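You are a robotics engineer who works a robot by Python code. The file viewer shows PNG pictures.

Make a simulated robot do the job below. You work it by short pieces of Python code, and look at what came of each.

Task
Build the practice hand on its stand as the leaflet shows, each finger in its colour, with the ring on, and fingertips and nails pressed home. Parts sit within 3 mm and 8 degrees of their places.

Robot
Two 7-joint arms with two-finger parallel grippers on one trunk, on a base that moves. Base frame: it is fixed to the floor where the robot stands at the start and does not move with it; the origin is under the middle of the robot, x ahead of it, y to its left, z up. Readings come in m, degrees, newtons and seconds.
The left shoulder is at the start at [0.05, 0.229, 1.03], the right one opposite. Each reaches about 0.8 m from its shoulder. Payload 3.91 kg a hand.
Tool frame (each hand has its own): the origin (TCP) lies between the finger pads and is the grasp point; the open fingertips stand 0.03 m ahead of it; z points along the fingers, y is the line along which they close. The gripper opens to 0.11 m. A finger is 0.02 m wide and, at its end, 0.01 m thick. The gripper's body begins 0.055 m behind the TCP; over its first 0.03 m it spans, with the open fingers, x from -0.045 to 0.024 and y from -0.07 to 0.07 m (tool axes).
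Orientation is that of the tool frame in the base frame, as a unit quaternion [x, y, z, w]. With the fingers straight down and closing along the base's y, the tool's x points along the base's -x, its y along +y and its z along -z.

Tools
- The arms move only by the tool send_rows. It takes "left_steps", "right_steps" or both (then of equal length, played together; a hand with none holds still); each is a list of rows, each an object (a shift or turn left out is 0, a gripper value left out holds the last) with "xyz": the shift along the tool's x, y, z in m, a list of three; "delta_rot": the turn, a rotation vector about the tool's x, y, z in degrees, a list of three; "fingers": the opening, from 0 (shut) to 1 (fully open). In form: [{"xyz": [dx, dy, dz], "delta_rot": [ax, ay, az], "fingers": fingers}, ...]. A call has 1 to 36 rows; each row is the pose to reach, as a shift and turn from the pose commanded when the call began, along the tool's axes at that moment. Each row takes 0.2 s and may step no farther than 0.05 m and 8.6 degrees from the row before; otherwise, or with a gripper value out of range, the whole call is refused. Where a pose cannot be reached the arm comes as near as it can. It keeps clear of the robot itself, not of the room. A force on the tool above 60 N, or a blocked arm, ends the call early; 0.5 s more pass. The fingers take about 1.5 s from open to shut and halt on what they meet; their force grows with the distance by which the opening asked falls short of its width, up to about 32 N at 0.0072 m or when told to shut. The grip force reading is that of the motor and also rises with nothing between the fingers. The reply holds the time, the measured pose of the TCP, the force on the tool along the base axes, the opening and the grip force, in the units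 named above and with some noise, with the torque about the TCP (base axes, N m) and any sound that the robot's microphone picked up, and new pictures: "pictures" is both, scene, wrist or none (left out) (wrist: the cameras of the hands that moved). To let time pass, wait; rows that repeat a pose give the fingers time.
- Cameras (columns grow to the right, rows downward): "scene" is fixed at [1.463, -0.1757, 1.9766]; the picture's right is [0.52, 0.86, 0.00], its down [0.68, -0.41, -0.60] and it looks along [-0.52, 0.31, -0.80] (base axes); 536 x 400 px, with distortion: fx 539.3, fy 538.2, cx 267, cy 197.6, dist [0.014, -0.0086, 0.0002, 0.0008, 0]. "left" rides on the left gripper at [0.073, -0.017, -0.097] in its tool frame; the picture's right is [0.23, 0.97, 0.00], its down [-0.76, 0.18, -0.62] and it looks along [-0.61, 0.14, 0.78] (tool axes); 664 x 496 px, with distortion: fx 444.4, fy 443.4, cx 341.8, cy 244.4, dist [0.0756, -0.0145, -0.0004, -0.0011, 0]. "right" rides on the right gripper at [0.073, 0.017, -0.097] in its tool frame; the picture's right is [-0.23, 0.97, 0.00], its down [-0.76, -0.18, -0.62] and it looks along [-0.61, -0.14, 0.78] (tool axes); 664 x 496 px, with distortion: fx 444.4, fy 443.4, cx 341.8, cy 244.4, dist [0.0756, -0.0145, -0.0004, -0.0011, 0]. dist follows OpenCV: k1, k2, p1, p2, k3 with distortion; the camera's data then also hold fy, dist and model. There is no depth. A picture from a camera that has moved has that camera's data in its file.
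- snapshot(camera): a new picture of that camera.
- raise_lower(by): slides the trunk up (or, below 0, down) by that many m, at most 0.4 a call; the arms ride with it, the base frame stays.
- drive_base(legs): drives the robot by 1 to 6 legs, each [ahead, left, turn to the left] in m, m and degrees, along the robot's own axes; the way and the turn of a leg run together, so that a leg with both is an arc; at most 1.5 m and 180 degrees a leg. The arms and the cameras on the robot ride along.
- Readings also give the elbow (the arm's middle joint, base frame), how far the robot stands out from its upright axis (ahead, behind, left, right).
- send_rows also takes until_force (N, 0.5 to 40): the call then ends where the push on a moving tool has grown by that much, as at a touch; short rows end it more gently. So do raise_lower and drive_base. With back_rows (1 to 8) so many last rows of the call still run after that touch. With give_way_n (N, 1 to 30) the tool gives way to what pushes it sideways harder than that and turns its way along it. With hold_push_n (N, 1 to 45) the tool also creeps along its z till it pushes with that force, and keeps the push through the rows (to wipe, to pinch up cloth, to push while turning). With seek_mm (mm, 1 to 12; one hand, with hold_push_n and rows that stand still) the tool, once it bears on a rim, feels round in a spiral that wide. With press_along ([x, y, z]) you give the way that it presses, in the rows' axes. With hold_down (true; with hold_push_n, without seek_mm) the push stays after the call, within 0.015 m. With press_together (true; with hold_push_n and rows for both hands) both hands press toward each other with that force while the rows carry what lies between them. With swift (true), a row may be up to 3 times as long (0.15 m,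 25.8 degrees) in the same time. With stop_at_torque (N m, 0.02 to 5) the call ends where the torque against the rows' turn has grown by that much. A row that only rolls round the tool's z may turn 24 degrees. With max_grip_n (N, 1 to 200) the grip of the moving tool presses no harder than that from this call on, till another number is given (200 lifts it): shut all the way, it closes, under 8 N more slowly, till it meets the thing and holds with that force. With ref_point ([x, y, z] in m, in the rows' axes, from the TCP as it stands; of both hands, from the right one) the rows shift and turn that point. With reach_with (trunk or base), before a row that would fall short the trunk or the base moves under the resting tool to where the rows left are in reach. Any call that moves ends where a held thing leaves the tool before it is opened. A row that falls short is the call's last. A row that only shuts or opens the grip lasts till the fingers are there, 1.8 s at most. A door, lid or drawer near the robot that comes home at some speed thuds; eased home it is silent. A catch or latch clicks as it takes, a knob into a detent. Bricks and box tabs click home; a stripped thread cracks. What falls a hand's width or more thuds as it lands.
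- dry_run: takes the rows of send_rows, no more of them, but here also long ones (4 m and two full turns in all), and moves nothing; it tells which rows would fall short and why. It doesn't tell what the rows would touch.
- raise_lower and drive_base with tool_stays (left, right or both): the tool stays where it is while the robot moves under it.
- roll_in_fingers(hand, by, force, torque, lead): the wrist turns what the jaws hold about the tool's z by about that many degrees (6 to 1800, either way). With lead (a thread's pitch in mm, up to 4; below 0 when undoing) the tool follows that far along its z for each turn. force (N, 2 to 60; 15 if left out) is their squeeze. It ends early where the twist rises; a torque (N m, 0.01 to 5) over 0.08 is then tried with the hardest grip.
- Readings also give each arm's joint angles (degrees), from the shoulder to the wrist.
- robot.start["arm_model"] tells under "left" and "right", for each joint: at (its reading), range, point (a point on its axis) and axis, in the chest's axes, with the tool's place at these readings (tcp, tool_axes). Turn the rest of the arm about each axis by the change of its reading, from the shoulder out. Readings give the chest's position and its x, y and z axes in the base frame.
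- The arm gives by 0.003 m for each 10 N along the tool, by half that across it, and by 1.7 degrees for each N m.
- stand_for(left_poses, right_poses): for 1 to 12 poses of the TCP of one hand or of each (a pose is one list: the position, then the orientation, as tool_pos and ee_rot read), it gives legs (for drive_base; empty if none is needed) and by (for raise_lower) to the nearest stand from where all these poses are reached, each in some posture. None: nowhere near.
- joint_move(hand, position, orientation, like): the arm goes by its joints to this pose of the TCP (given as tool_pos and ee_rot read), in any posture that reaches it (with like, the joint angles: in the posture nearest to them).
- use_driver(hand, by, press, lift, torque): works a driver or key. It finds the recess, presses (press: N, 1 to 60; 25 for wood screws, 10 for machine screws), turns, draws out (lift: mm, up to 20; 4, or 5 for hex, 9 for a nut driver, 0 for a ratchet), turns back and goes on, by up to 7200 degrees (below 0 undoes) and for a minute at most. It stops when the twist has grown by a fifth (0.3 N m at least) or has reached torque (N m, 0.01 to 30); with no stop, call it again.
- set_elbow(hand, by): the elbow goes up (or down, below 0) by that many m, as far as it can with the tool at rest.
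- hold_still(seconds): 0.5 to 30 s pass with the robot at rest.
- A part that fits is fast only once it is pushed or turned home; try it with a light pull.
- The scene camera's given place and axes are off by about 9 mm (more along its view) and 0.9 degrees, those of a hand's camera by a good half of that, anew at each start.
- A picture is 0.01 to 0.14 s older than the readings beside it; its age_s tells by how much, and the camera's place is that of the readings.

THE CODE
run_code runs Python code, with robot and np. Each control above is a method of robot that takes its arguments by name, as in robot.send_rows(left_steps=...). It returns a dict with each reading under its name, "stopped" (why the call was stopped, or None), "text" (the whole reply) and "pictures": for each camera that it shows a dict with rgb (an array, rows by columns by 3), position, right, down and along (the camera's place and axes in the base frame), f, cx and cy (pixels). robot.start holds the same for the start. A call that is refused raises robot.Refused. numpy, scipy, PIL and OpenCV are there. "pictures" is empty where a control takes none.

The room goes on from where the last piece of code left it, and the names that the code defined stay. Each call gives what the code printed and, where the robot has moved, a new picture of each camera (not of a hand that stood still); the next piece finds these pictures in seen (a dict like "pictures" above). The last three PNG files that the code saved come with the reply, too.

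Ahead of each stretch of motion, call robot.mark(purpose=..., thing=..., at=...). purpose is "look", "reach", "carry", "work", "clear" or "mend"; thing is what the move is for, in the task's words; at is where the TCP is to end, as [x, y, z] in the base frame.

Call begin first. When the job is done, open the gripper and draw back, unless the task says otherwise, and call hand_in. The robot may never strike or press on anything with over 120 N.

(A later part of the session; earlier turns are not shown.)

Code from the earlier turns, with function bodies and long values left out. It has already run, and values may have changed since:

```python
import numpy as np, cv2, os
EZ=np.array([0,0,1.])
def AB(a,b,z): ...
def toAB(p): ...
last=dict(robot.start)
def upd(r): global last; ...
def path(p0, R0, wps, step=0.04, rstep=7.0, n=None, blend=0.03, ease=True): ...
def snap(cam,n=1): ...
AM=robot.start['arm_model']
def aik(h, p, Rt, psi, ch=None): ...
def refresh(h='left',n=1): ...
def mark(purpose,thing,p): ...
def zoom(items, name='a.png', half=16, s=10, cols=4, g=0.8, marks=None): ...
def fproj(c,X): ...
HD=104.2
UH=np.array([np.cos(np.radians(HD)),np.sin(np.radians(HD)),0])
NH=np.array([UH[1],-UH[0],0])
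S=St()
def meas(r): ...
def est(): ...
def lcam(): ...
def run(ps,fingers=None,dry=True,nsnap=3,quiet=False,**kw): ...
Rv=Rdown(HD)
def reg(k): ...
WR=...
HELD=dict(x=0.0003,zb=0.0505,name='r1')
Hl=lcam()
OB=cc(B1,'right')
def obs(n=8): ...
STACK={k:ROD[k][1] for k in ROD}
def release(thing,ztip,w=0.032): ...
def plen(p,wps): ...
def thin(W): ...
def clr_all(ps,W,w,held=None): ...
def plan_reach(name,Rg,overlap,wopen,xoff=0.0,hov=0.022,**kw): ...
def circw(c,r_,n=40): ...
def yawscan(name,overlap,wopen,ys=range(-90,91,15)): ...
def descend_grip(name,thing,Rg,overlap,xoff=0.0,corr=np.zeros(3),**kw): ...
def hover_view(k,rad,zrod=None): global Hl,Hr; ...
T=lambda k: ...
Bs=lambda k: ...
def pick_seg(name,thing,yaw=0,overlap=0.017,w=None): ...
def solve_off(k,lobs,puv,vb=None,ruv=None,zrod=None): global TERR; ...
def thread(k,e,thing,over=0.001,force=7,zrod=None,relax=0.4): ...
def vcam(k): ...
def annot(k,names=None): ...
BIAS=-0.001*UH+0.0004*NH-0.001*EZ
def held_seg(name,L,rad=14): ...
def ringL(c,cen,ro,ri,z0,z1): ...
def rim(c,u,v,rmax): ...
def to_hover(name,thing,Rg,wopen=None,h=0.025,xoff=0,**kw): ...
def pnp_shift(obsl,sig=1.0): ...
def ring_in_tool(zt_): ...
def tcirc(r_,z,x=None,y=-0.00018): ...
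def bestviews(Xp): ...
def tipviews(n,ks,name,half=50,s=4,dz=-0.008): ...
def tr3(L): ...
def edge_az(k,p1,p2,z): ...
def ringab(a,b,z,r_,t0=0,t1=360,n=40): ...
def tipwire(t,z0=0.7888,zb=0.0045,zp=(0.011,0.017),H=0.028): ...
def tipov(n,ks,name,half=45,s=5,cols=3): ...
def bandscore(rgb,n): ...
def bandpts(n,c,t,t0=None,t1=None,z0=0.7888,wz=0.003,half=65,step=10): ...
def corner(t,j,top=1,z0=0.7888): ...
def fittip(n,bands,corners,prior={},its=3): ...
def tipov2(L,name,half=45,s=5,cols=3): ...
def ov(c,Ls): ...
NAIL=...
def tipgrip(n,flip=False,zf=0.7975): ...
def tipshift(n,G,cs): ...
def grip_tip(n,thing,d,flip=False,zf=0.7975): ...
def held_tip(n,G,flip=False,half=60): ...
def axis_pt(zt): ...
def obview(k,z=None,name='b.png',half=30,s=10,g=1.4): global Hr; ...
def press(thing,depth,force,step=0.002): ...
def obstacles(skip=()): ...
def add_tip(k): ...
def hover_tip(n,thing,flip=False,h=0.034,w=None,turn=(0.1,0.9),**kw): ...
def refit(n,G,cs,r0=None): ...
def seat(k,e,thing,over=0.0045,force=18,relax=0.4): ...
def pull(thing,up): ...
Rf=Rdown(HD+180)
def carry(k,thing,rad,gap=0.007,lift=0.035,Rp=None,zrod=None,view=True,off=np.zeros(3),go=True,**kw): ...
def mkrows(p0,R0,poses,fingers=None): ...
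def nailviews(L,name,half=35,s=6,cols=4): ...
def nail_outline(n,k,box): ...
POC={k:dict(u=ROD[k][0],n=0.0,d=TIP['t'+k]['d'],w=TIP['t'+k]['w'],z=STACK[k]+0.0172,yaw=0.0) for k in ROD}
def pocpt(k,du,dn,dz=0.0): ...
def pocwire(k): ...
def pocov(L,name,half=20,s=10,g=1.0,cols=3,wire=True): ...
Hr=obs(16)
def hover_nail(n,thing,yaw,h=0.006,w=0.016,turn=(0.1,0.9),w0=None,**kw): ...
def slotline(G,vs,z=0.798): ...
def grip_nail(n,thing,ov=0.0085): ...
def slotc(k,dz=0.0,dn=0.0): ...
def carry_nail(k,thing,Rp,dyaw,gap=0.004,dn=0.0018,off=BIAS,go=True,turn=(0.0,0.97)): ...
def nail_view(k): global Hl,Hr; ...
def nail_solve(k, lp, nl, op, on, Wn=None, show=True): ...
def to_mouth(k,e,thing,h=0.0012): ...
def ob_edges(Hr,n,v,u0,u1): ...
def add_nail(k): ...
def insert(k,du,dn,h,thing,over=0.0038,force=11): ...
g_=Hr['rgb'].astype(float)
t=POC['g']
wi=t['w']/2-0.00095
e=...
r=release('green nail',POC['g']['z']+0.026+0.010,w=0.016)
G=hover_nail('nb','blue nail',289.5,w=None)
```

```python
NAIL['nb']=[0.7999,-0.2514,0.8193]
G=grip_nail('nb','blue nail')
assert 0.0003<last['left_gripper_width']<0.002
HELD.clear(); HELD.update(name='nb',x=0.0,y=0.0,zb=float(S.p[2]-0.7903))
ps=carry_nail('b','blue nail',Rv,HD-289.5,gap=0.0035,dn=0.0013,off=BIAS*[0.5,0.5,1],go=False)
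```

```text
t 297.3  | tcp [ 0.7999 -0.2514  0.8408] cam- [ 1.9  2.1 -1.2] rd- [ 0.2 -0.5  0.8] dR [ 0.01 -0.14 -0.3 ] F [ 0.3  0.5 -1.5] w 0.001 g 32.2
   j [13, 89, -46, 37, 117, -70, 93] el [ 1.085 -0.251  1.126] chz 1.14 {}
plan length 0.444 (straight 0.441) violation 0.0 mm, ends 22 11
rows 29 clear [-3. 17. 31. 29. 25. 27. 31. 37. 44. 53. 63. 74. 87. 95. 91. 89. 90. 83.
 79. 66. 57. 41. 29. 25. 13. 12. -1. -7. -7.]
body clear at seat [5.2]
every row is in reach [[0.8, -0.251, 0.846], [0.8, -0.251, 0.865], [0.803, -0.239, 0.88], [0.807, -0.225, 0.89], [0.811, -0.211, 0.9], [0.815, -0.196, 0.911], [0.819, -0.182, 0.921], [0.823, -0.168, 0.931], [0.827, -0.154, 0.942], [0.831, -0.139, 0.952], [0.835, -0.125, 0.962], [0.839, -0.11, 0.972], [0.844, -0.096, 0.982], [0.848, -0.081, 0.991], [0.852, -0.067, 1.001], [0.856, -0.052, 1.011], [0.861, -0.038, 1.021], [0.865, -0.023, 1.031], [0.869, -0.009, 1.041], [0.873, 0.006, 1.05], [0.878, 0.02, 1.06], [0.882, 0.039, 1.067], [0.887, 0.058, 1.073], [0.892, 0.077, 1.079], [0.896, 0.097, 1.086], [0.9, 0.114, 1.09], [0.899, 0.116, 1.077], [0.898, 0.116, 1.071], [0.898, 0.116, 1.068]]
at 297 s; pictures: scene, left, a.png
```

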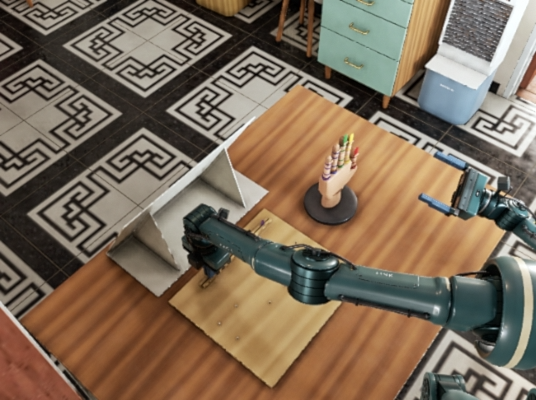

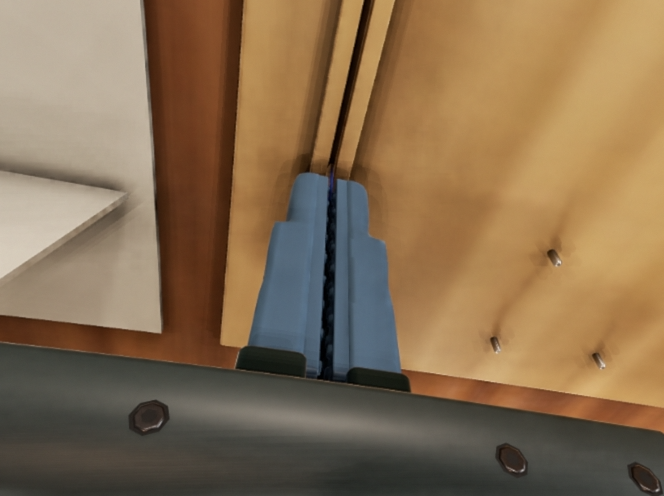

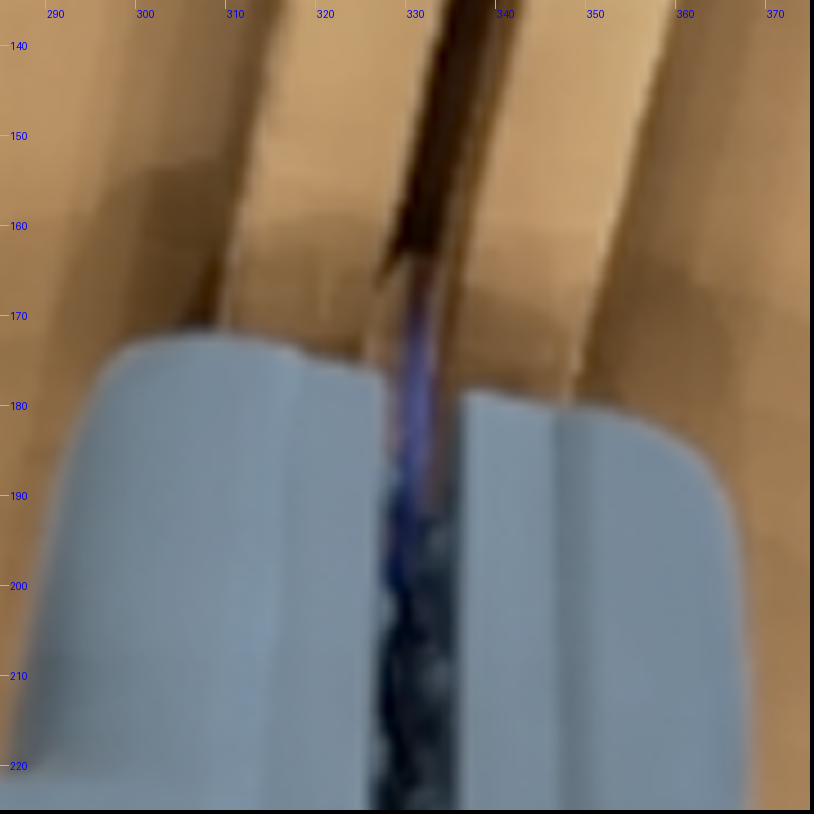

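```python
HELD['x']=-0.0008
r=carry_nail('b','blue nail',Rv,HD-289.5,gap=0.0035,dn=0.0013,off=BIAS*[0.6,0.6,1])
```

```text
plan length 0.441 (straight 0.440) violation 0.0 mm, ends 22 11
rows 29 clear [-3. 17. 31. 29. 26. 27. 32. 37. 45. 53. 64. 75. 88. 95. 90. 84. 77. 68.
 64. 54. 42. 31. 22. 21. 15. 12. -1. -7. -7.]
body clear at seat [6.1]
t 303.4  | tcp [0.8978 0.1154 1.0682] cam- [ 0.2 -0.6  0.1] rd- [-0.9 -0.2  0.1] dR [0.13 0.08 0.23] F [ 0.  -0.5 -0.4] w 0.0009 g 31.5
   j [-40, 124, 30, 67, 119, -86, -39] el [ 1.078 -0.123  1.269] chz 1.1421 {}
left: slot centre [331.1 173.1] nail bottom [327.3 174.2] | observer: slot [290.9  62.7] nail bottom [288.9  58.8]
at 303 s; pictures: scene, left, a.png, b.png
```

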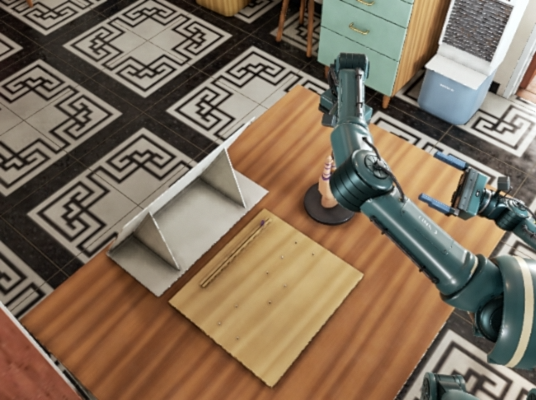

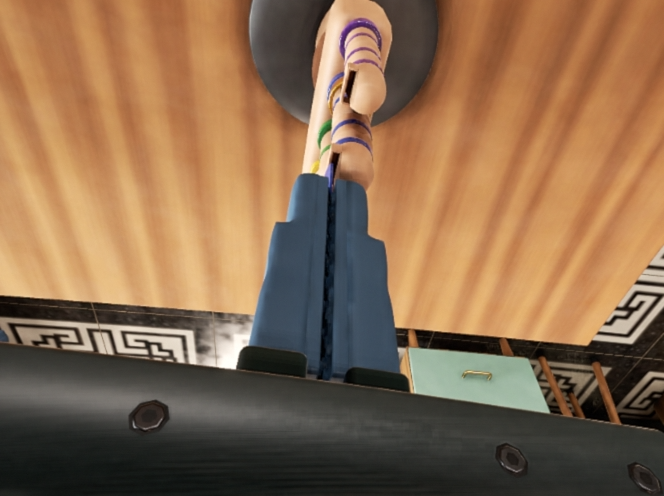

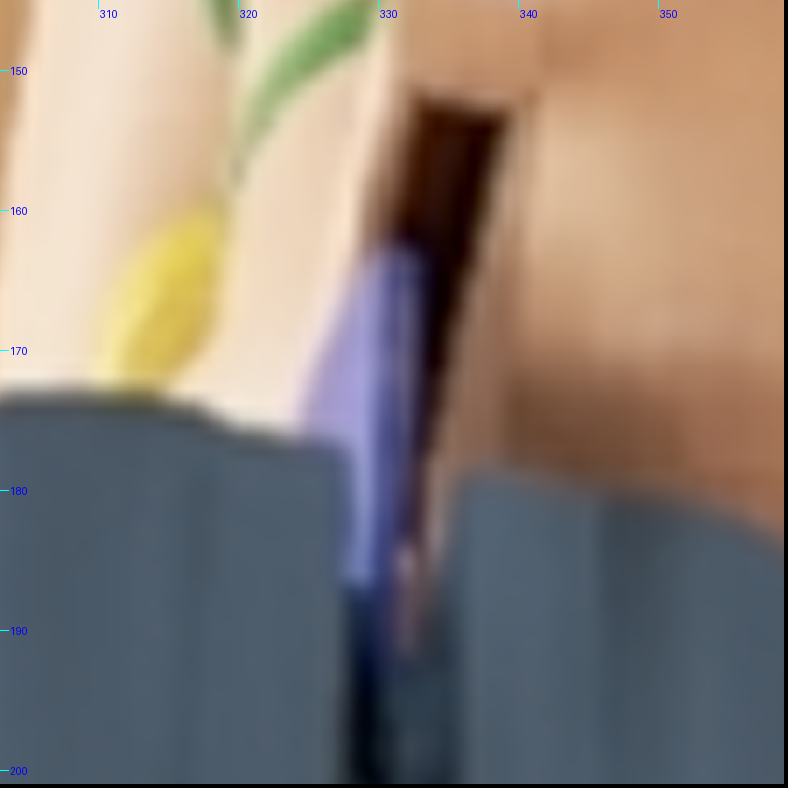

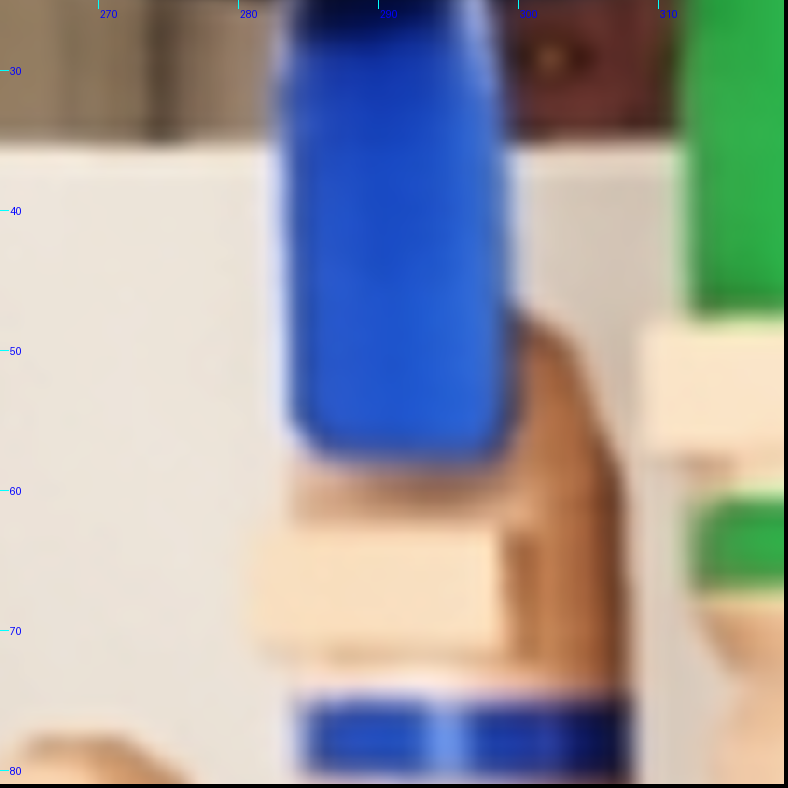

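```python
g_=Hr['rgb'].astype(float)
for v in (40,44): print(v,g_[v,279:305].mean(1).round().astype(int))
for v in (66,68): print(v,g_[v,276:304].mean(1).round().astype(int),'\n',(g_[v,276:286,0]-g_[v,276:286,2]).astype(int))
t=POC['b']; wi=t['w']/2-0.00095
e=nail_solve('b',[((-wi,t['d']-0.00085),(331.9,151.6)),((-wi,t['d']-0.00375),(339.6,152.8))],[(-0.0011,(333.3,162.7))],(280.3,299.0,67,62.4),(283.3,299.5,42,58))
```

```text
40 [237 236 238 238 212 157 138 140 140 138 134 132 132 133 135 138 142 148
 153 160 182 217 223 221 219 218]
44 [236 236 237 239 223 165 140 144 143 141 137 134 135 137 140 141 145 151
 157 159 172 208 221 220 219 218]
66 [237 238 237 237 236 234 233 233 233 232 233 232 232 233 233 233 233 233
 233 233 234 235 231 192 158 154 166 160] 
 [12 13 12 15 21 30 35 37 38 39]
68 [237 237 237 237 236 234 233 233 233 233 233 232 233 233 233 234 233 234
 233 234 234 235 230 197 165 158 167 161] 
 [12 12 13 15 21 30 37 38 39 38]
tool err u,n,z [ 1.74 -0.16  0.68] nail dx,dy,dzb [0.   0.   0.26] pocket [-0.16 -0.1   0.03] obs [ 0.25 -0.16]
nail-slot u,n,z [1.43 1.42 2.91] res [ 0.1 -0.  -0.   0.5 -0.  -0.5 -0.2  0.1  0.2 -0.1] widths [18.3 18.7 15.7 16.2]
at 303 s; pictures: c.png
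```

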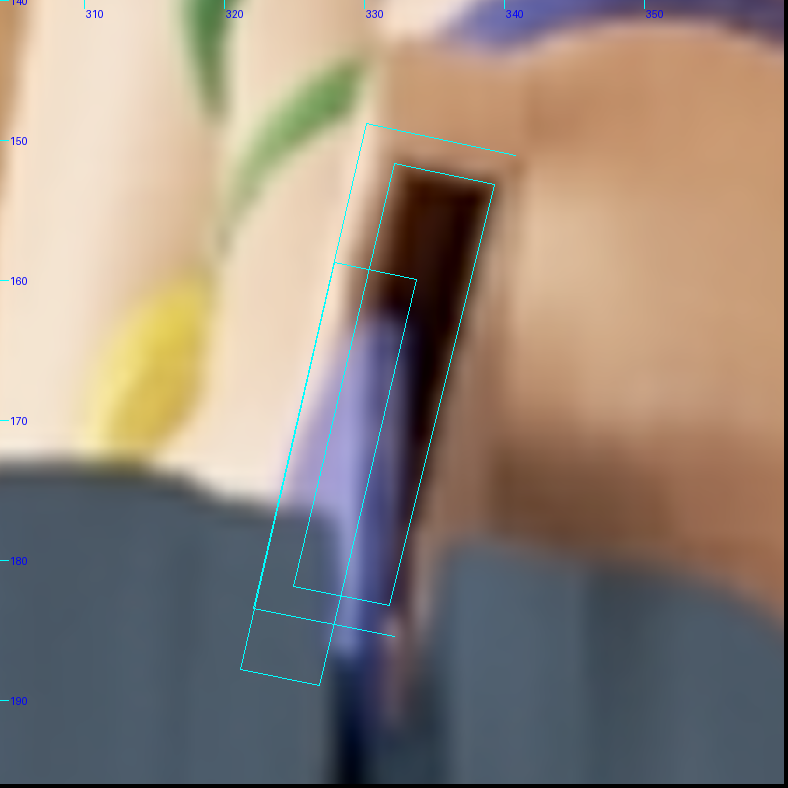

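```python
r=to_mouth('b',e,'blue nail',h=0.001)
g_=Hr['rgb'].astype(float)
for v in (40,44): print(v,g_[v,279:305].mean(1).round().astype(int))
for v in (66,68): print(v,g_[v,276:304].mean(1).round().astype(int),'\n',(g_[v,276:286,0]-g_[v,276:286,2]).astype(int))
```

```text
t 304.2  | tcp [0.8962 0.1141 1.0663] cam- [0.4 1.4 0.9] rd- [-0.6 -1.3  0.3] dR [ 0.21 -0.05  0.21] F [ 0.2 -0.5 -0.6] w 0.0009 g 32.1
   j [-40, 123, 30, 67, 119, -86, -39] el [ 1.079 -0.123  1.265] chz 1.1421 {}
left: slot centre [326.9 178.1] nail bottom [327.6 174.2] | observer: slot [290.9  62.7] nail bottom [288.3  61.8]
40 [234 235 236 215 162 135 135 134 132 130 129 129 131 133 135 139 142 147
 144 153 206 215 213 213 212 211]
44 [234 235 236 218 165 138 139 138 138 136 134 134 135 138 142 144 148 153
 155 171 210 216 214 214 213 213]
66 [235 235 235 235 234 232 231 231 231 231 231 231 232 232 231 231 231 232
 232 231 232 233 228 185 152 149 163 157] 
 [14 14 14 17 22 32 37 39 41 40]
68 [235 235 235 235 234 232 231 231 231 231 231 231 230 231 232 231 231 231
 232 231 232 233 228 192 158 152 165 158] 
 [15 14 15 17 23 32 38 41 41 40]
at 304 s; pictures: scene, a.png, b.png
```

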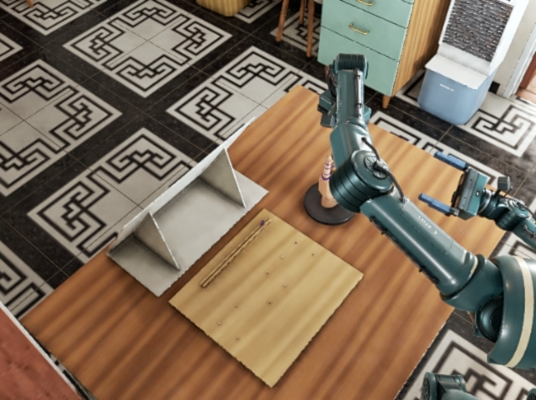

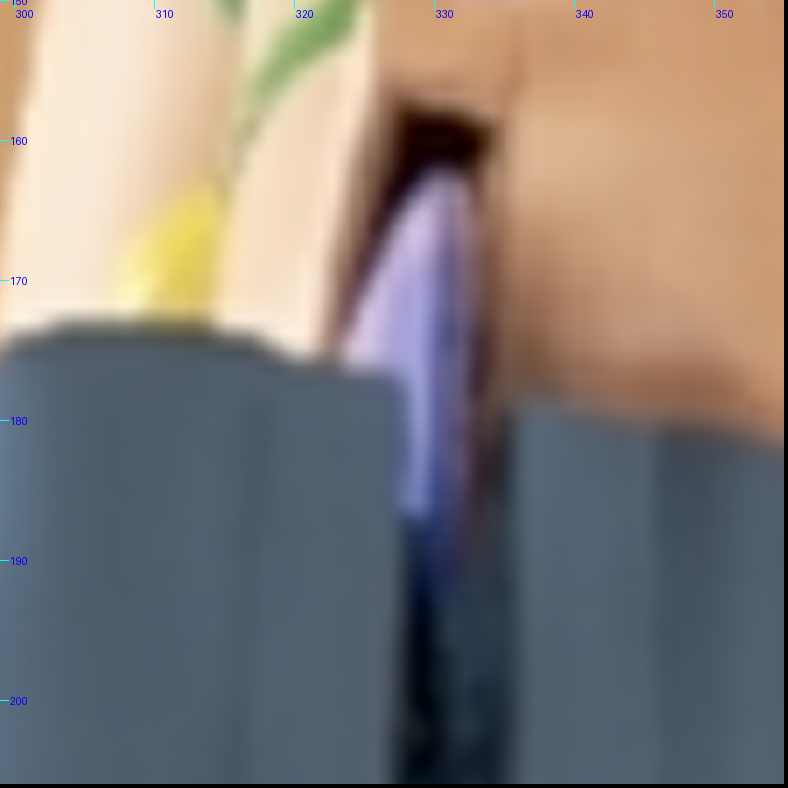

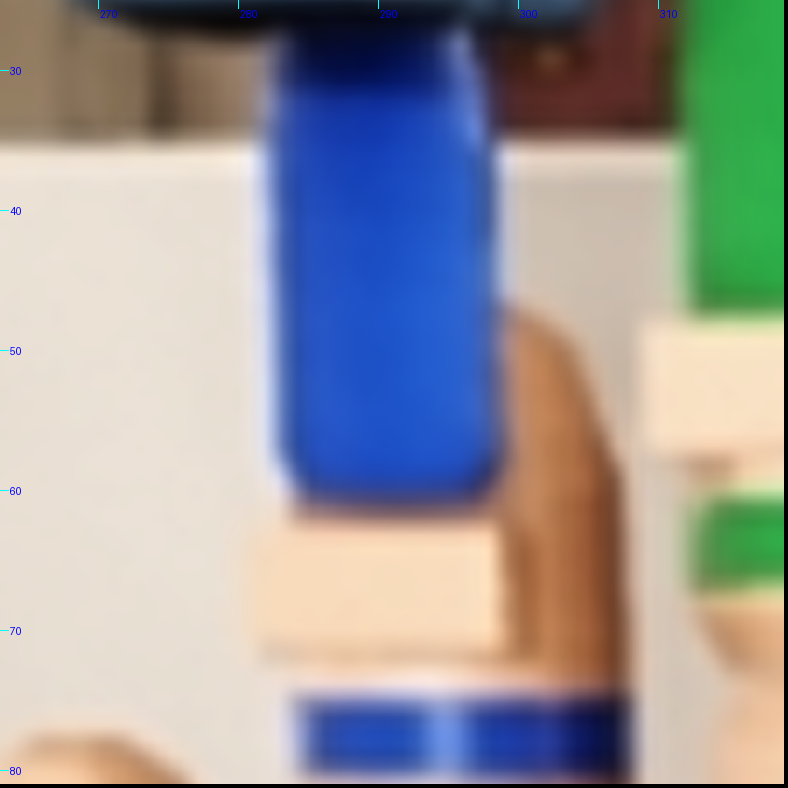

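```python
e=nail_solve('b',[((-wi,t['d']-0.00085),(326.8,157)),((-wi,t['d']-0.00375),(334.5,158.4))],[(-0.0011,(332.8,162.3))],(280.2,298.9,67,62.3),(282.55,298.45,42,60.9),show=False)
assert np.linalg.norm(e[:2])<0.0006
def insert(k,du,dn,h,thing,over=0.0038,force=11):
    p,Rt=est(); d=du*UH+dn*NH; tot=h+0.0052+over
    ps=([(p+d-h*0.15*EZ,Rt)] if np.linalg.norm(d)>0.0005 else [])+[(p+d-h*0.6*EZ,Rt)]; ps+=path(*ps[-1],[(p+d-tot*EZ,Rt)],step=0.0018,ease=False,blend=0)
    mark('work',thing,p+d-(h+0.0052)*EZ); r=run(ps,until_force=force); print('dropped %.1f; floor at %.1f mm'%((p[2]-S.p[2])*1000,(h+0.0052)*1000))
    obview(k,STACK[k]+0.022,half=28,s=14,g=1.8); G=lcam(); zoom([(G,330,168,[])],half=28,s=14,g=0.8); return r
r=insert('b',-0.8*float(e@UH),-0.5*float(e@NH),e[2],'blue nail')
```

```text
tool err u,n,z [ 1.47 -0.33  0.84] nail dx,dy,dzb [-0.19 -0.11  0.42] pocket [-0.15 -0.03  0.06] obs [ 0.19 -0.22]
nail-slot u,n,z [-0.06  0.01  0.96] res [-0.   0.1  0.   0.3  0.2 -0.2 -0.1  0.1  0.2 -0.1] widths [18.3 18.7 15.6 15.9]
t 306.0  | tcp [0.8962 0.1141 1.0563] cam- [-0.   1.   4.2] rd- [-0.2  1.1  5. ] dR [ 0.12  0.43 -0.21] F [-1.5 -1.9  9.7] w 0.0009 g 31.4
   j [-41, 123, 30, 68, 119, -85, -39] el [ 1.077 -0.127  1.265] chz 1.1436 {'heard': 'snap'}
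dropped 10.0; floor at 6.2 mm
at 306 s; pictures: scene, left, b.png, a.png
```

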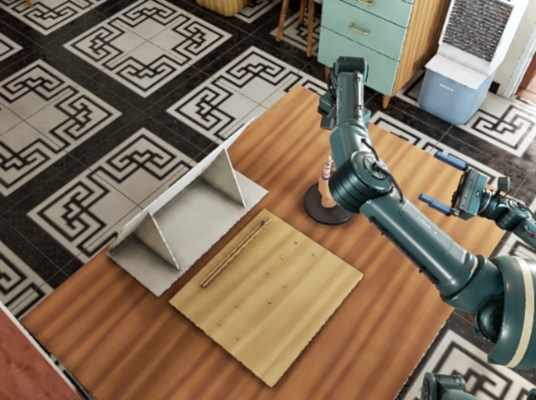

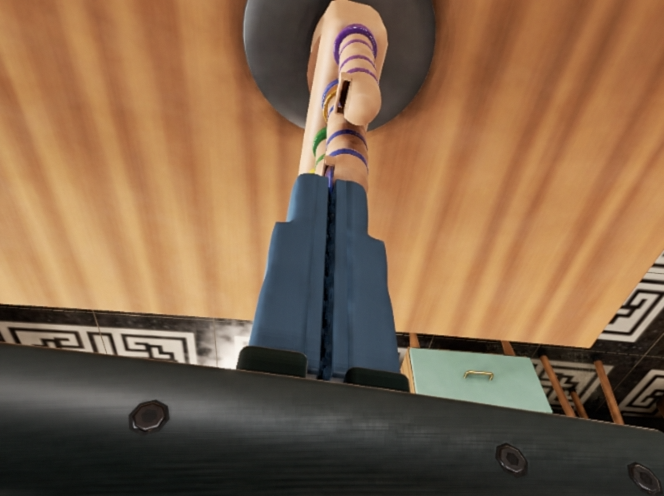

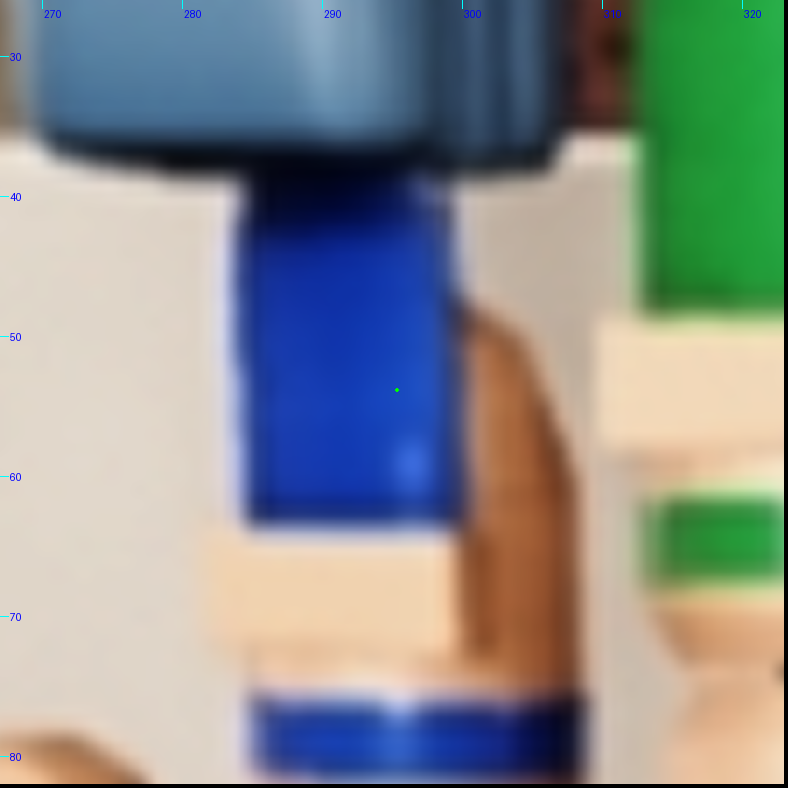

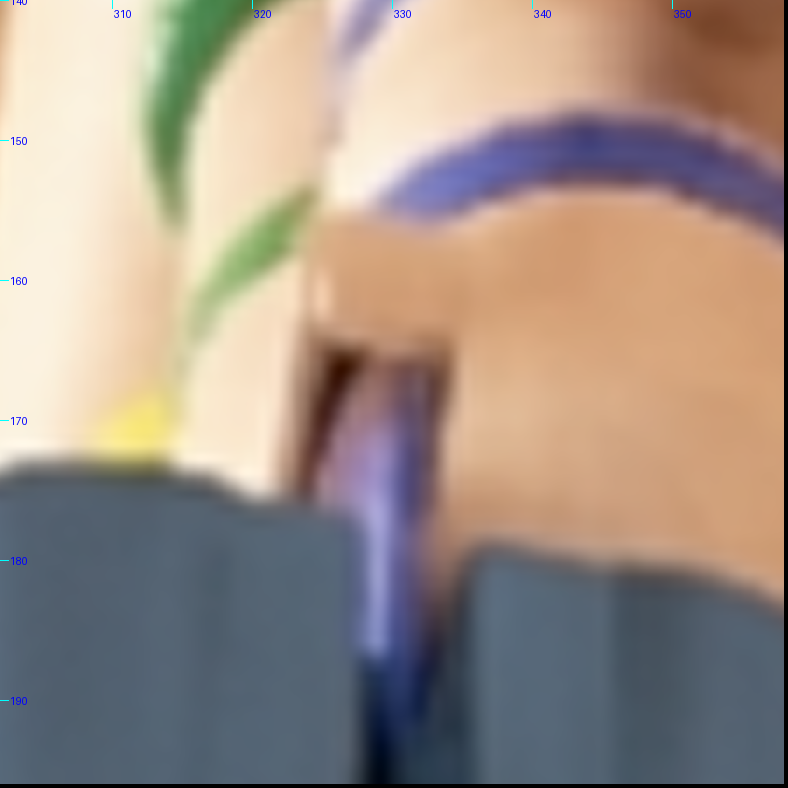

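```python
HlB=Hl
r=pull('blue nail',0.0072); obview('b',STACK['b']+0.022,name='c.png',half=28,s=14,g=1.8)
assert r['left_contact_force'][2]<-1.9
add_nail('b'); r=release('blue nail',POC['b']['z']+0.026+0.012,w=0.016); reg('Rb'); RbV=lcam()
NAIL['np']=[0.8008,-0.0528-0.0015,0.8193]
G=hover_nail('np','purple nail',109.5,w=None)
print(slotline(G,[80,90,100,110,120,130,210,215]).round(4))
obview('b',STACK['b']+0.022,name='b.png',half=38,s=10,g=1.8)
```

```text
t 306.8  | tcp [0.8962 0.1141 1.0635] cam- [ 0.5  1.1 -1.9] rd- [-0.5 -0.5 -2.8] dR [ 0.24 -0.1  -0.21] F [ 0.8  0.8 -3.1] w 0.0009 g 32.3
t 308.7  | tcp [0.8963 0.1141 1.0832] cam- [ 1.6 -0.7  0.4] rd- [-0.2 -1.8  0.5] dR [ 0.29  0.11 -0.34] F [-1.5 -0.9 -0.6] w 0.0156 g 0.0
plan length 0.293 (straight 0.283) violation 0.0 mm, ends 16 29
10 [19. 26. 31. 52. 49. 52. 39. 27. 13.  9.]
t 311.2  | tcp [ 0.8008 -0.0543  0.8553] cam- [ 0.7  0.4 -0.8] rd- [-1.6 -0.9 -1.3] dR [-0.13  0.03  0.05] F [0.1 0.1 0.1] w 0.0156 g 0.0
   j [-68, 113, 16, 47, 137, -61, -68] el [ 1.056 -0.143  1.173] chz 1.1451 {}
[[-0.0855  0.8009  2.65  ]
 [-0.0822  0.8008  2.7   ]
 [-0.0789  0.8009  2.5   ]
 [-0.0754  0.8008  2.45  ]
 [-0.0718  0.8008  2.65  ]
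 [-0.0681  0.8009  2.55  ]
 [-0.0337  0.8007  2.75  ]
 [-0.0312  0.8006  2.7   ]]
at 311 s; pictures: scene, left, c.png, a.png, b.png
```

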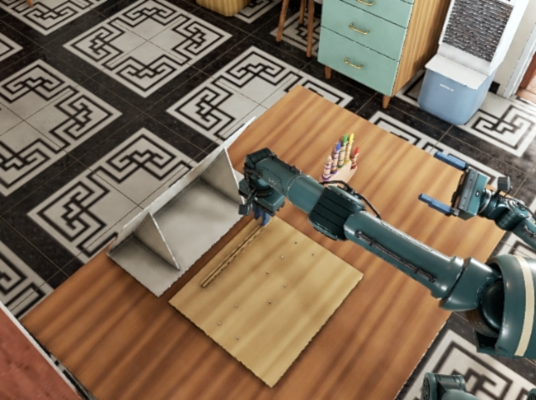

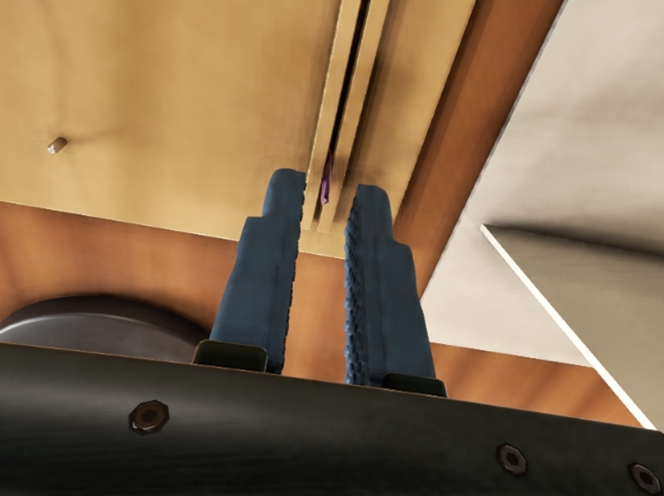

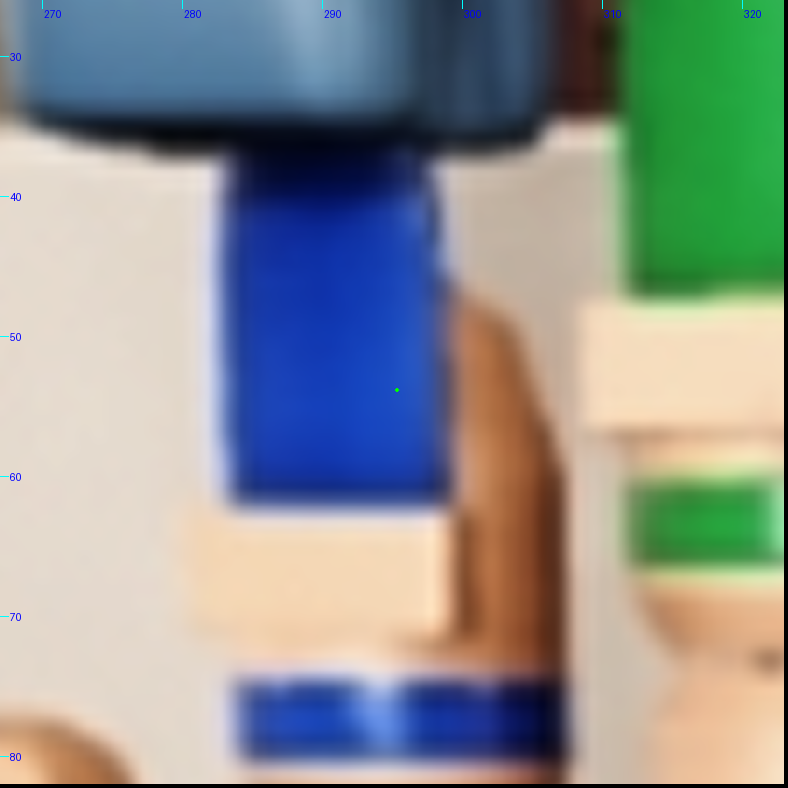

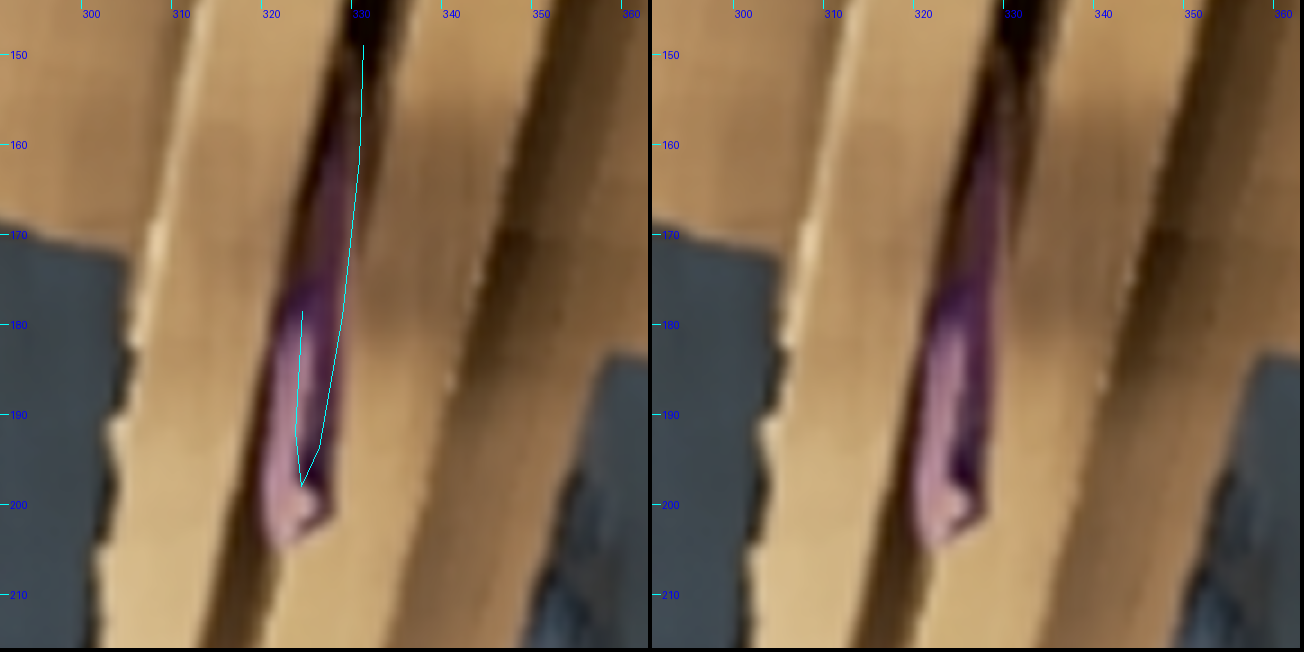

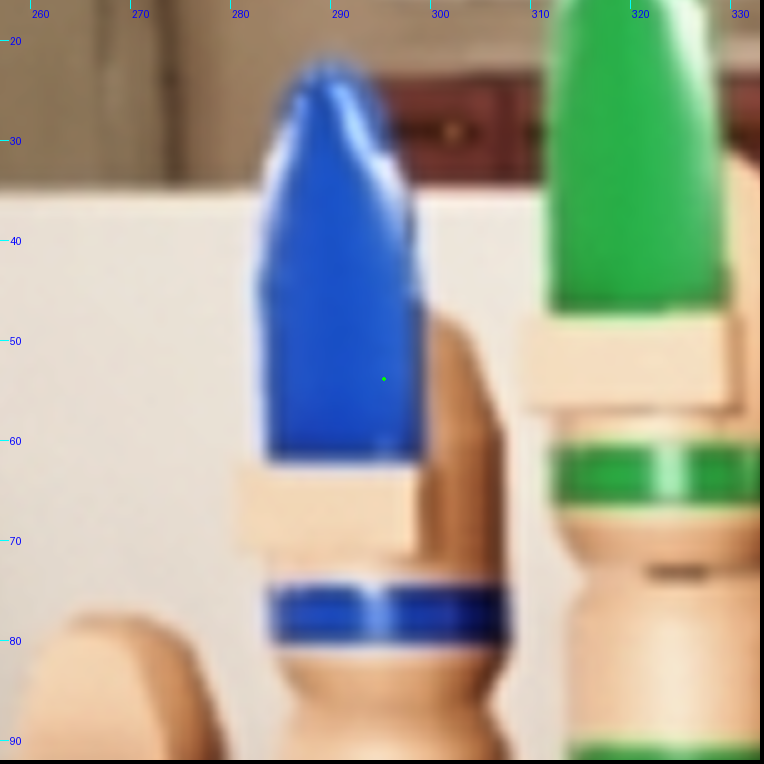

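```python
NAIL['np']=[0.8007,-0.0521,0.8193]
G=grip_nail('np','purple nail')
assert 0.0003<last['left_gripper_width']<0.002
HELD.clear(); HELD.update(name='np',x=0.0,y=0.0,zb=float(S.p[2]-0.7905))
pocov([('p',HlB),('b',HlB),('p',RbV),('b',RbV)],'b.png',half=26,s=9,g=0.9,cols=2)
ps=carry_nail('p','purple nail',Rf,HD+180-109.5,gap=0.0035,dn=0.0013,off=np.array([0,0,-0.0005]),go=False)
```

```text
DRY: left hand would fall short: row 2, 3, 4 (row 2: joint 1 at its end (1 is at the shoulder); short by 0.005 m and 0.0 degrees; another posture of the arm reaches the last pose; with reach_with the robot looks for a place from which the rows are in reach)
Traceback (most recent call last):
  File "code174", line 2, in <module>
    G=grip_nail('np','purple nail')
  File "code149", line 4, in grip_nail
    mark('reach',thing,tgt); r=run(ps+[ps[-1]],fingers=[None]*len(ps)+[0],nsnap=6); reg('G'+n)
                               ~~~^^^^^^^^^^^^^^^^^^^^^^^^^^^^^^^^^^^^^^^^^^^^^^^^
  File "code54", line 18, in run
    if 'every row is in reach' not in t: print('DRY:',t); raise RuntimeError('not in reach')
                                                          ^^^^^^^^^^^^^^^^^^^^^^^^^^^^^^^^^^
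RuntimeError: not in reach
at 311 s; pictures: scene
```

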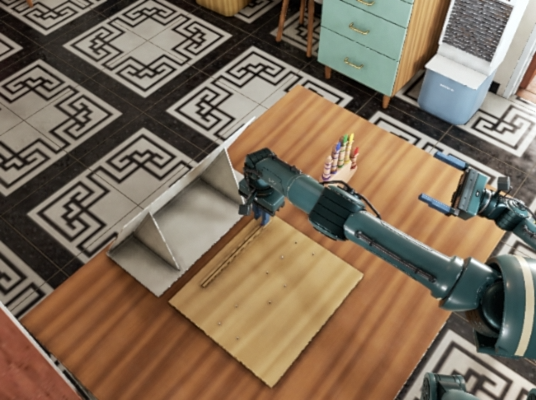

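```python
print(AM['left']['range'],last['left_joint angles'])
ch=np.array(last['chest position'])
tg_=AB(*NAIL['np'])+(0.03-0.0085)*EZ
for nm,pp_ in(('now',S.p),('grip',tg_)):
    for psi in range(60,171,10):
        for q_,m_,el_ in aik('left',pp_,S.R,psi,ch): print(nm,psi,q_.round(0),round(m_),el_.round(3))
print(toAB(last['left_elbow']))
```

```text
[[-66.0, 170.0], [-23.0, 147.0], [-147.0, 147.0], [2.0, 144.0], [-164.0, 164.0], [-115.0, 115.0], [-172.0, 172.0]] [-67.7, 113.1, 16.3, 47.2, 137.2, -61.4, -67.8]
now 60 [ 33.  65. -11.  47.  59. -92. -63.] 23 [ 1.077 -0.174  1.043]
now 60 [  33.   65.  -11.   47. -121.   92.  117.] 23 [ 1.077 -0.174  1.043]
now 70 [ 36.  69. -23.  47.  68. -89. -62.] 26 [ 1.073 -0.181  1.059]
now 70 [  36.   69.  -23.   47. -112.   89.  118.] 26 [ 1.073 -0.181  1.059]
now 80 [ 42.  72. -38.  47.  77. -85. -60.] 30 [ 1.07  -0.185  1.076]
now 80 [  42.   72.  -38.   47. -103.   85.  120.] 30 [ 1.07  -0.185  1.076]
now 90 [ 52.  75. -57.  47.  86. -81. -60.] 34 [ 1.066 -0.187  1.094]
now 90 [ 52.  75. -57.  47. -94.  81. 120.] 34 [ 1.066 -0.187  1.094]
now 100 [ 67.  76. -81.  47.  95. -77. -60.] 38 [ 1.063 -0.185  1.112]
now 100 [ 67.  76. -81.  47. -85.  77. 120.] 38 [ 1.063 -0.185  1.112]
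now 110 [  84.   76. -106.   47.  104.  -73.  -60.] 41 [ 1.061 -0.18   1.13 ]
now 110 [  84.   76. -106.   47.  -76.   73.  120.] 41 [ 1.061 -0.18   1.13 ]
now 120 [  97.   74. -129.   47.  114.  -69.  -62.] 18 [ 1.059 -0.172  1.146]
now 120 [  97.   74. -129.   47.  -66.   69.  118.] 18 [ 1.059 -0.172  1.146]
now 130 [ 107.   71. -147.   47.  124.  -65.  -64.] 0 [ 1.057 -0.161  1.16 ]
now 130 [ 107.   71. -147.   47.  -56.   65.  116.] 0 [ 1.057 -0.161  1.16 ]
now 160 [-66. 120.  -1.  47. 156. -58. -75.] 0 [ 1.056 -0.116  1.191]
now 160 [-66. 120.  -1.  47. -24.  58. 105.] 0 [ 1.056 -0.116  1.191]
grip 60 [ 33.  64. -12.  46.  58. -91. -64.] 24 [ 1.078 -0.169  1.038]
grip 60 [  33.   64.  -12.   46. -122.   91.  116.] 24 [ 1.078 -0.169  1.038]
grip 70 [ 36.  67. -24.  46.  67. -87. -62.] 28 [ 1.074 -0.176  1.053]
grip 70 [  36.   67.  -24.   46. -113.   87.  118.] 28 [ 1.074 -0.176  1.053]
grip 80 [ 41.  71. -38.  46.  76. -83. -61.] 32 [ 1.07 -0.18  1.07]
grip 80 [  41.   71.  -38.   46. -104.   83.  119.] 32 [ 1.07 -0.18  1.07]
grip 90 [ 50.  73. -56.  46.  85. -80. -60.] 35 [ 1.066 -0.181  1.087]
grip 90 [ 50.  73. -56.  46. -95.  80. 120.] 35 [ 1.066 -0.181  1.087]
grip 100 [ 63.  75. -77.  46.  95. -76. -60.] 39 [ 1.063 -0.179  1.104]
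grip 100 [ 63.  75. -77.  46. -85.  76. 120.] 39 [ 1.063 -0.179  1.104]
grip 110 [  78.   75. -101.   46.  104.  -72.  -61.] 43 [ 1.06  -0.174  1.121]
grip 110 [  78.   75. -101.   46.  -76.   72.  119.] 43 [ 1.06  -0.174  1.121]
grip 120 [  91.   74. -123.   46.  114.  -68.  -62.] 24 [ 1.058 -0.167  1.136]
grip 120 [  91.   74. -123.   46.  -66.   68.  118.] 24 [ 1.058 -0.167  1.136]
grip 130 [ 100.   71. -141.   46.  124.  -64.  -64.] 6 [ 1.056 -0.156  1.15 ]
grip 130 [ 100.   71. -141.   46.  -56.   64.  116.] 6 [ 1.056 -0.156  1.15 ]
[ 1.0557 -0.1431  1.1728]
at 311 s; pictures: none, as the robot has not moved
```

```python
Hr0=obs(8); ch0=last['chest position'][2]; c0_=np.mean([snap('right',1)['position'] for i in range(3)],0); m0_=meas(last)
mark('reach','purple nail',tg_)
r=upd(robot.raise_lower(by=-0.0145)); print(r['stopped'],r['chest position'],ch0,r['left_joint angles'],r['left_contact_force'])
refresh('left',6); dz=r['chest position'][2]-ch0; print('dz',dz,'tool moved',toAB(meas(r)-m0_),'observer moved',toAB(snap('right',3)['position']-c0_))
S.p=S.p+dz*EZ; G=lcam()
q=fproj(G,AB(0.8007,-0.0521,0.81))[0]; zoom([(G,q[0],q[1],[fproj(G,AB(*NAIL['np']))[0]])],half=45,s=9,g=0.8)
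print(slotline(G,[80,90,100,110,120,130]).round(4)); print(toAB(S.p))
```

```text
None [1.5101, 0.491, 1.129] 1.1451 [-67.0, 112.9, 16.2, 47.4, 136.6, -61.7, -67.6] [-0.7, -0.2, -0.6]
dz -0.016100000000000003 tool moved [ 0.0004 -0.001  -0.0136] observer moved [-0.0002 -0.0013 -0.0136]
[[-0.0908  0.8011  2.7   ]
 [-0.0879  0.8012  2.55  ]
 [-0.0849  0.8011  2.55  ]
 [-0.0818  0.8011  2.55  ]
 [-0.0785  0.8011  2.65  ]
 [-0.0752  0.801   2.6   ]]
[ 0.8008 -0.0543  0.8392]
at 312 s; pictures: scene, right, left, a.png
```

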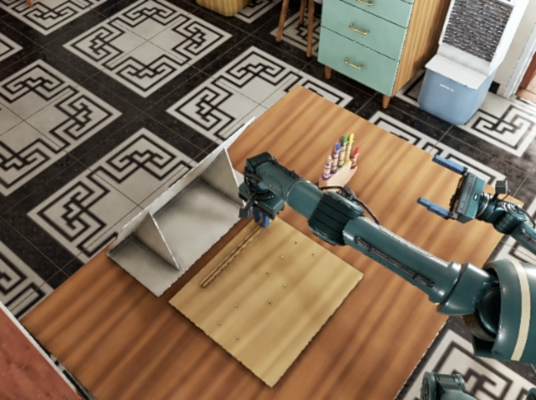

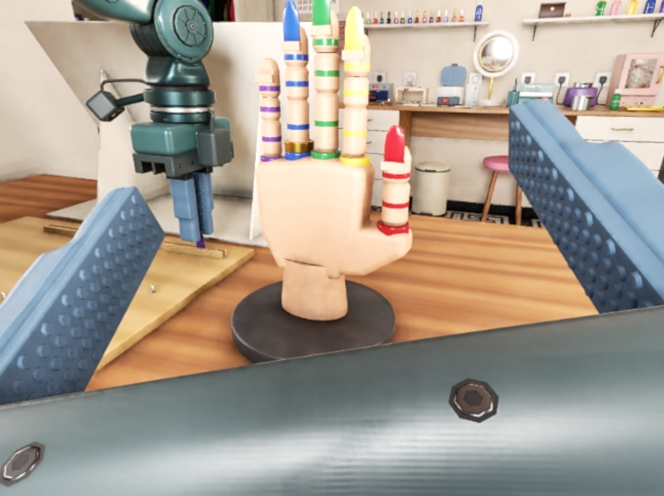

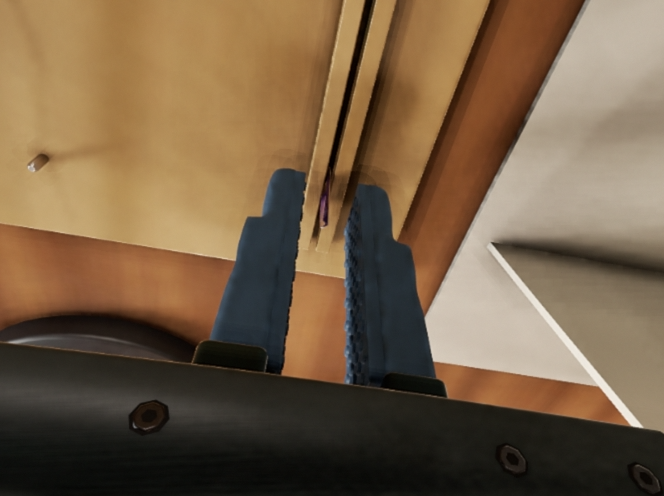

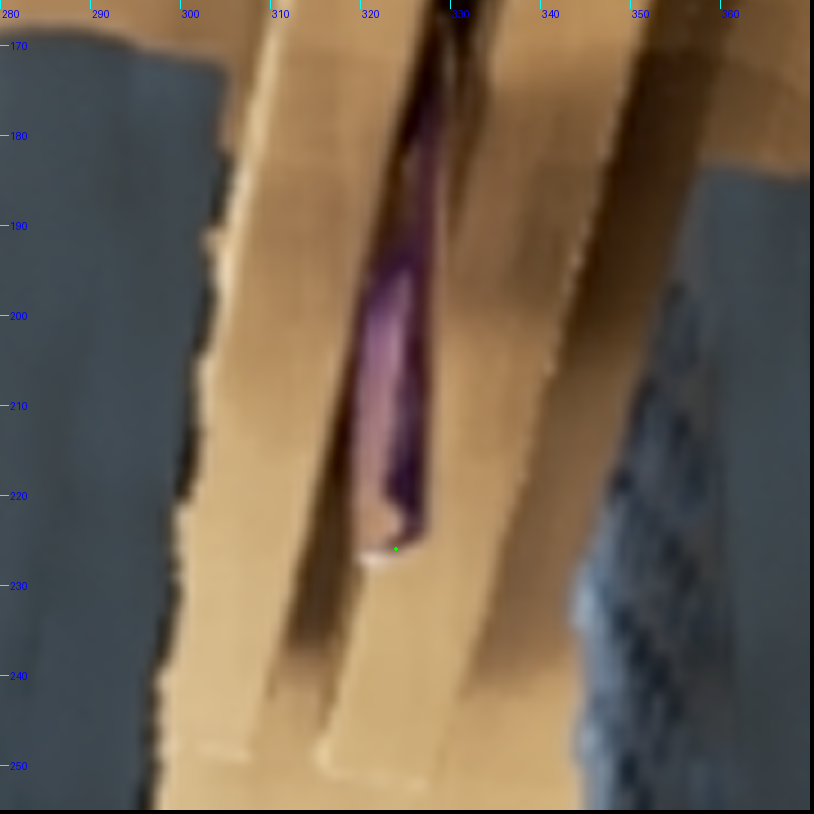

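```python
S.p[2]=0.8408
OB=dict(OB); OB['position']=np.array(OB['position'])-0.0145*EZ
dW=np.zeros((len(WR),4)); dW[:,2]=-0.0145; WR=WR+dW
NAIL['np']=[0.8009,-0.0521,0.8193]; tg_=AB(*NAIL['np'])+(0.03-0.0085)*EZ; Rg=S.R.copy()
mark('reach','purple nail',tg_); r=run([(tg_,Rg),(tg_,Rg)],fingers=[None,0],nsnap=6); reg('Gnp')
G=lcam(); zoom([(G,330,180,[])],half=45,s=9,g=0.7)
assert 0.0003<last['left_gripper_width']<0.002
HELD.clear(); HELD.update(name='np',x=0.0,y=0.0,zb=float(S.p[2]-0.7905))
pocov([('p',HlB),('b',HlB),('p',RbV),('b',RbV)],'b.png',half=26,s=9,g=0.9,cols=2)
Hr=obs(10); pocov([(k,Hr) for k in 'pbgyr'],'c.png',g=2.0)
ps=carry_nail('p','purple nail',Rf,HD+180-109.5,gap=0.0035,dn=0.0013,off=np.array([0,0,-0.0005]),go=False)
```

```text
t 312.8  | tcp [ 0.8009 -0.0521  0.8408] cam- [-0.4 -0.1  0.5] rd- [ 0.5 -1.1 -0. ] dR [-0.21  0.1   0.15] F [-0.8 -0.2  0.7] w 0.0008 g 32.3
   j [-67, 113, 16, 48, 137, -62, -67] el [ 1.056 -0.146  1.161] chz 1.129 {}
plan length 0.269 (straight 0.265) violation 0.0 mm, ends 22 9
rows 28 clear [-3. 17. 30. 31. 27. 28. 32. 37. 42. 36. 30. 25. 25. 30. 31. 37. 38. 34.
 28. 23. 21. 15. 12. 11. 10.  1. -5. -8.]
body clear at seat [5.7]
every row is in reach [[0.801, -0.052, 0.846], [0.801, -0.052, 0.865], [0.804, -0.047, 0.879], [0.808, -0.041, 0.888], [0.812, -0.036, 0.897], [0.816, -0.03, 0.906], [0.82, -0.024, 0.915], [0.823, -0.018, 0.924], [0.827, -0.012, 0.933], [0.831, -0.006, 0.942], [0.835, -0.001, 0.951], [0.839, 0.005, 0.96], [0.843, 0.011, 0.968], [0.847, 0.017, 0.977], [0.851, 0.023, 0.986], [0.855, 0.028, 0.995], [0.859, 0.034, 1.004], [0.863, 0.04, 1.013], [0.867, 0.046, 1.022], [0.871, 0.052, 1.031], [0.875, 0.058, 1.04], [0.879, 0.063, 1.049], [0.884, 0.069, 1.057], [0.889, 0.078, 1.065], [0.897, 0.091, 1.069], [0.896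, 0.092, 1.056], [0.895, 0.092, 1.05], [0.895, 0.092, 1.047]]
at 313 s; pictures: scene, left, a.png, b.png, c.png
```

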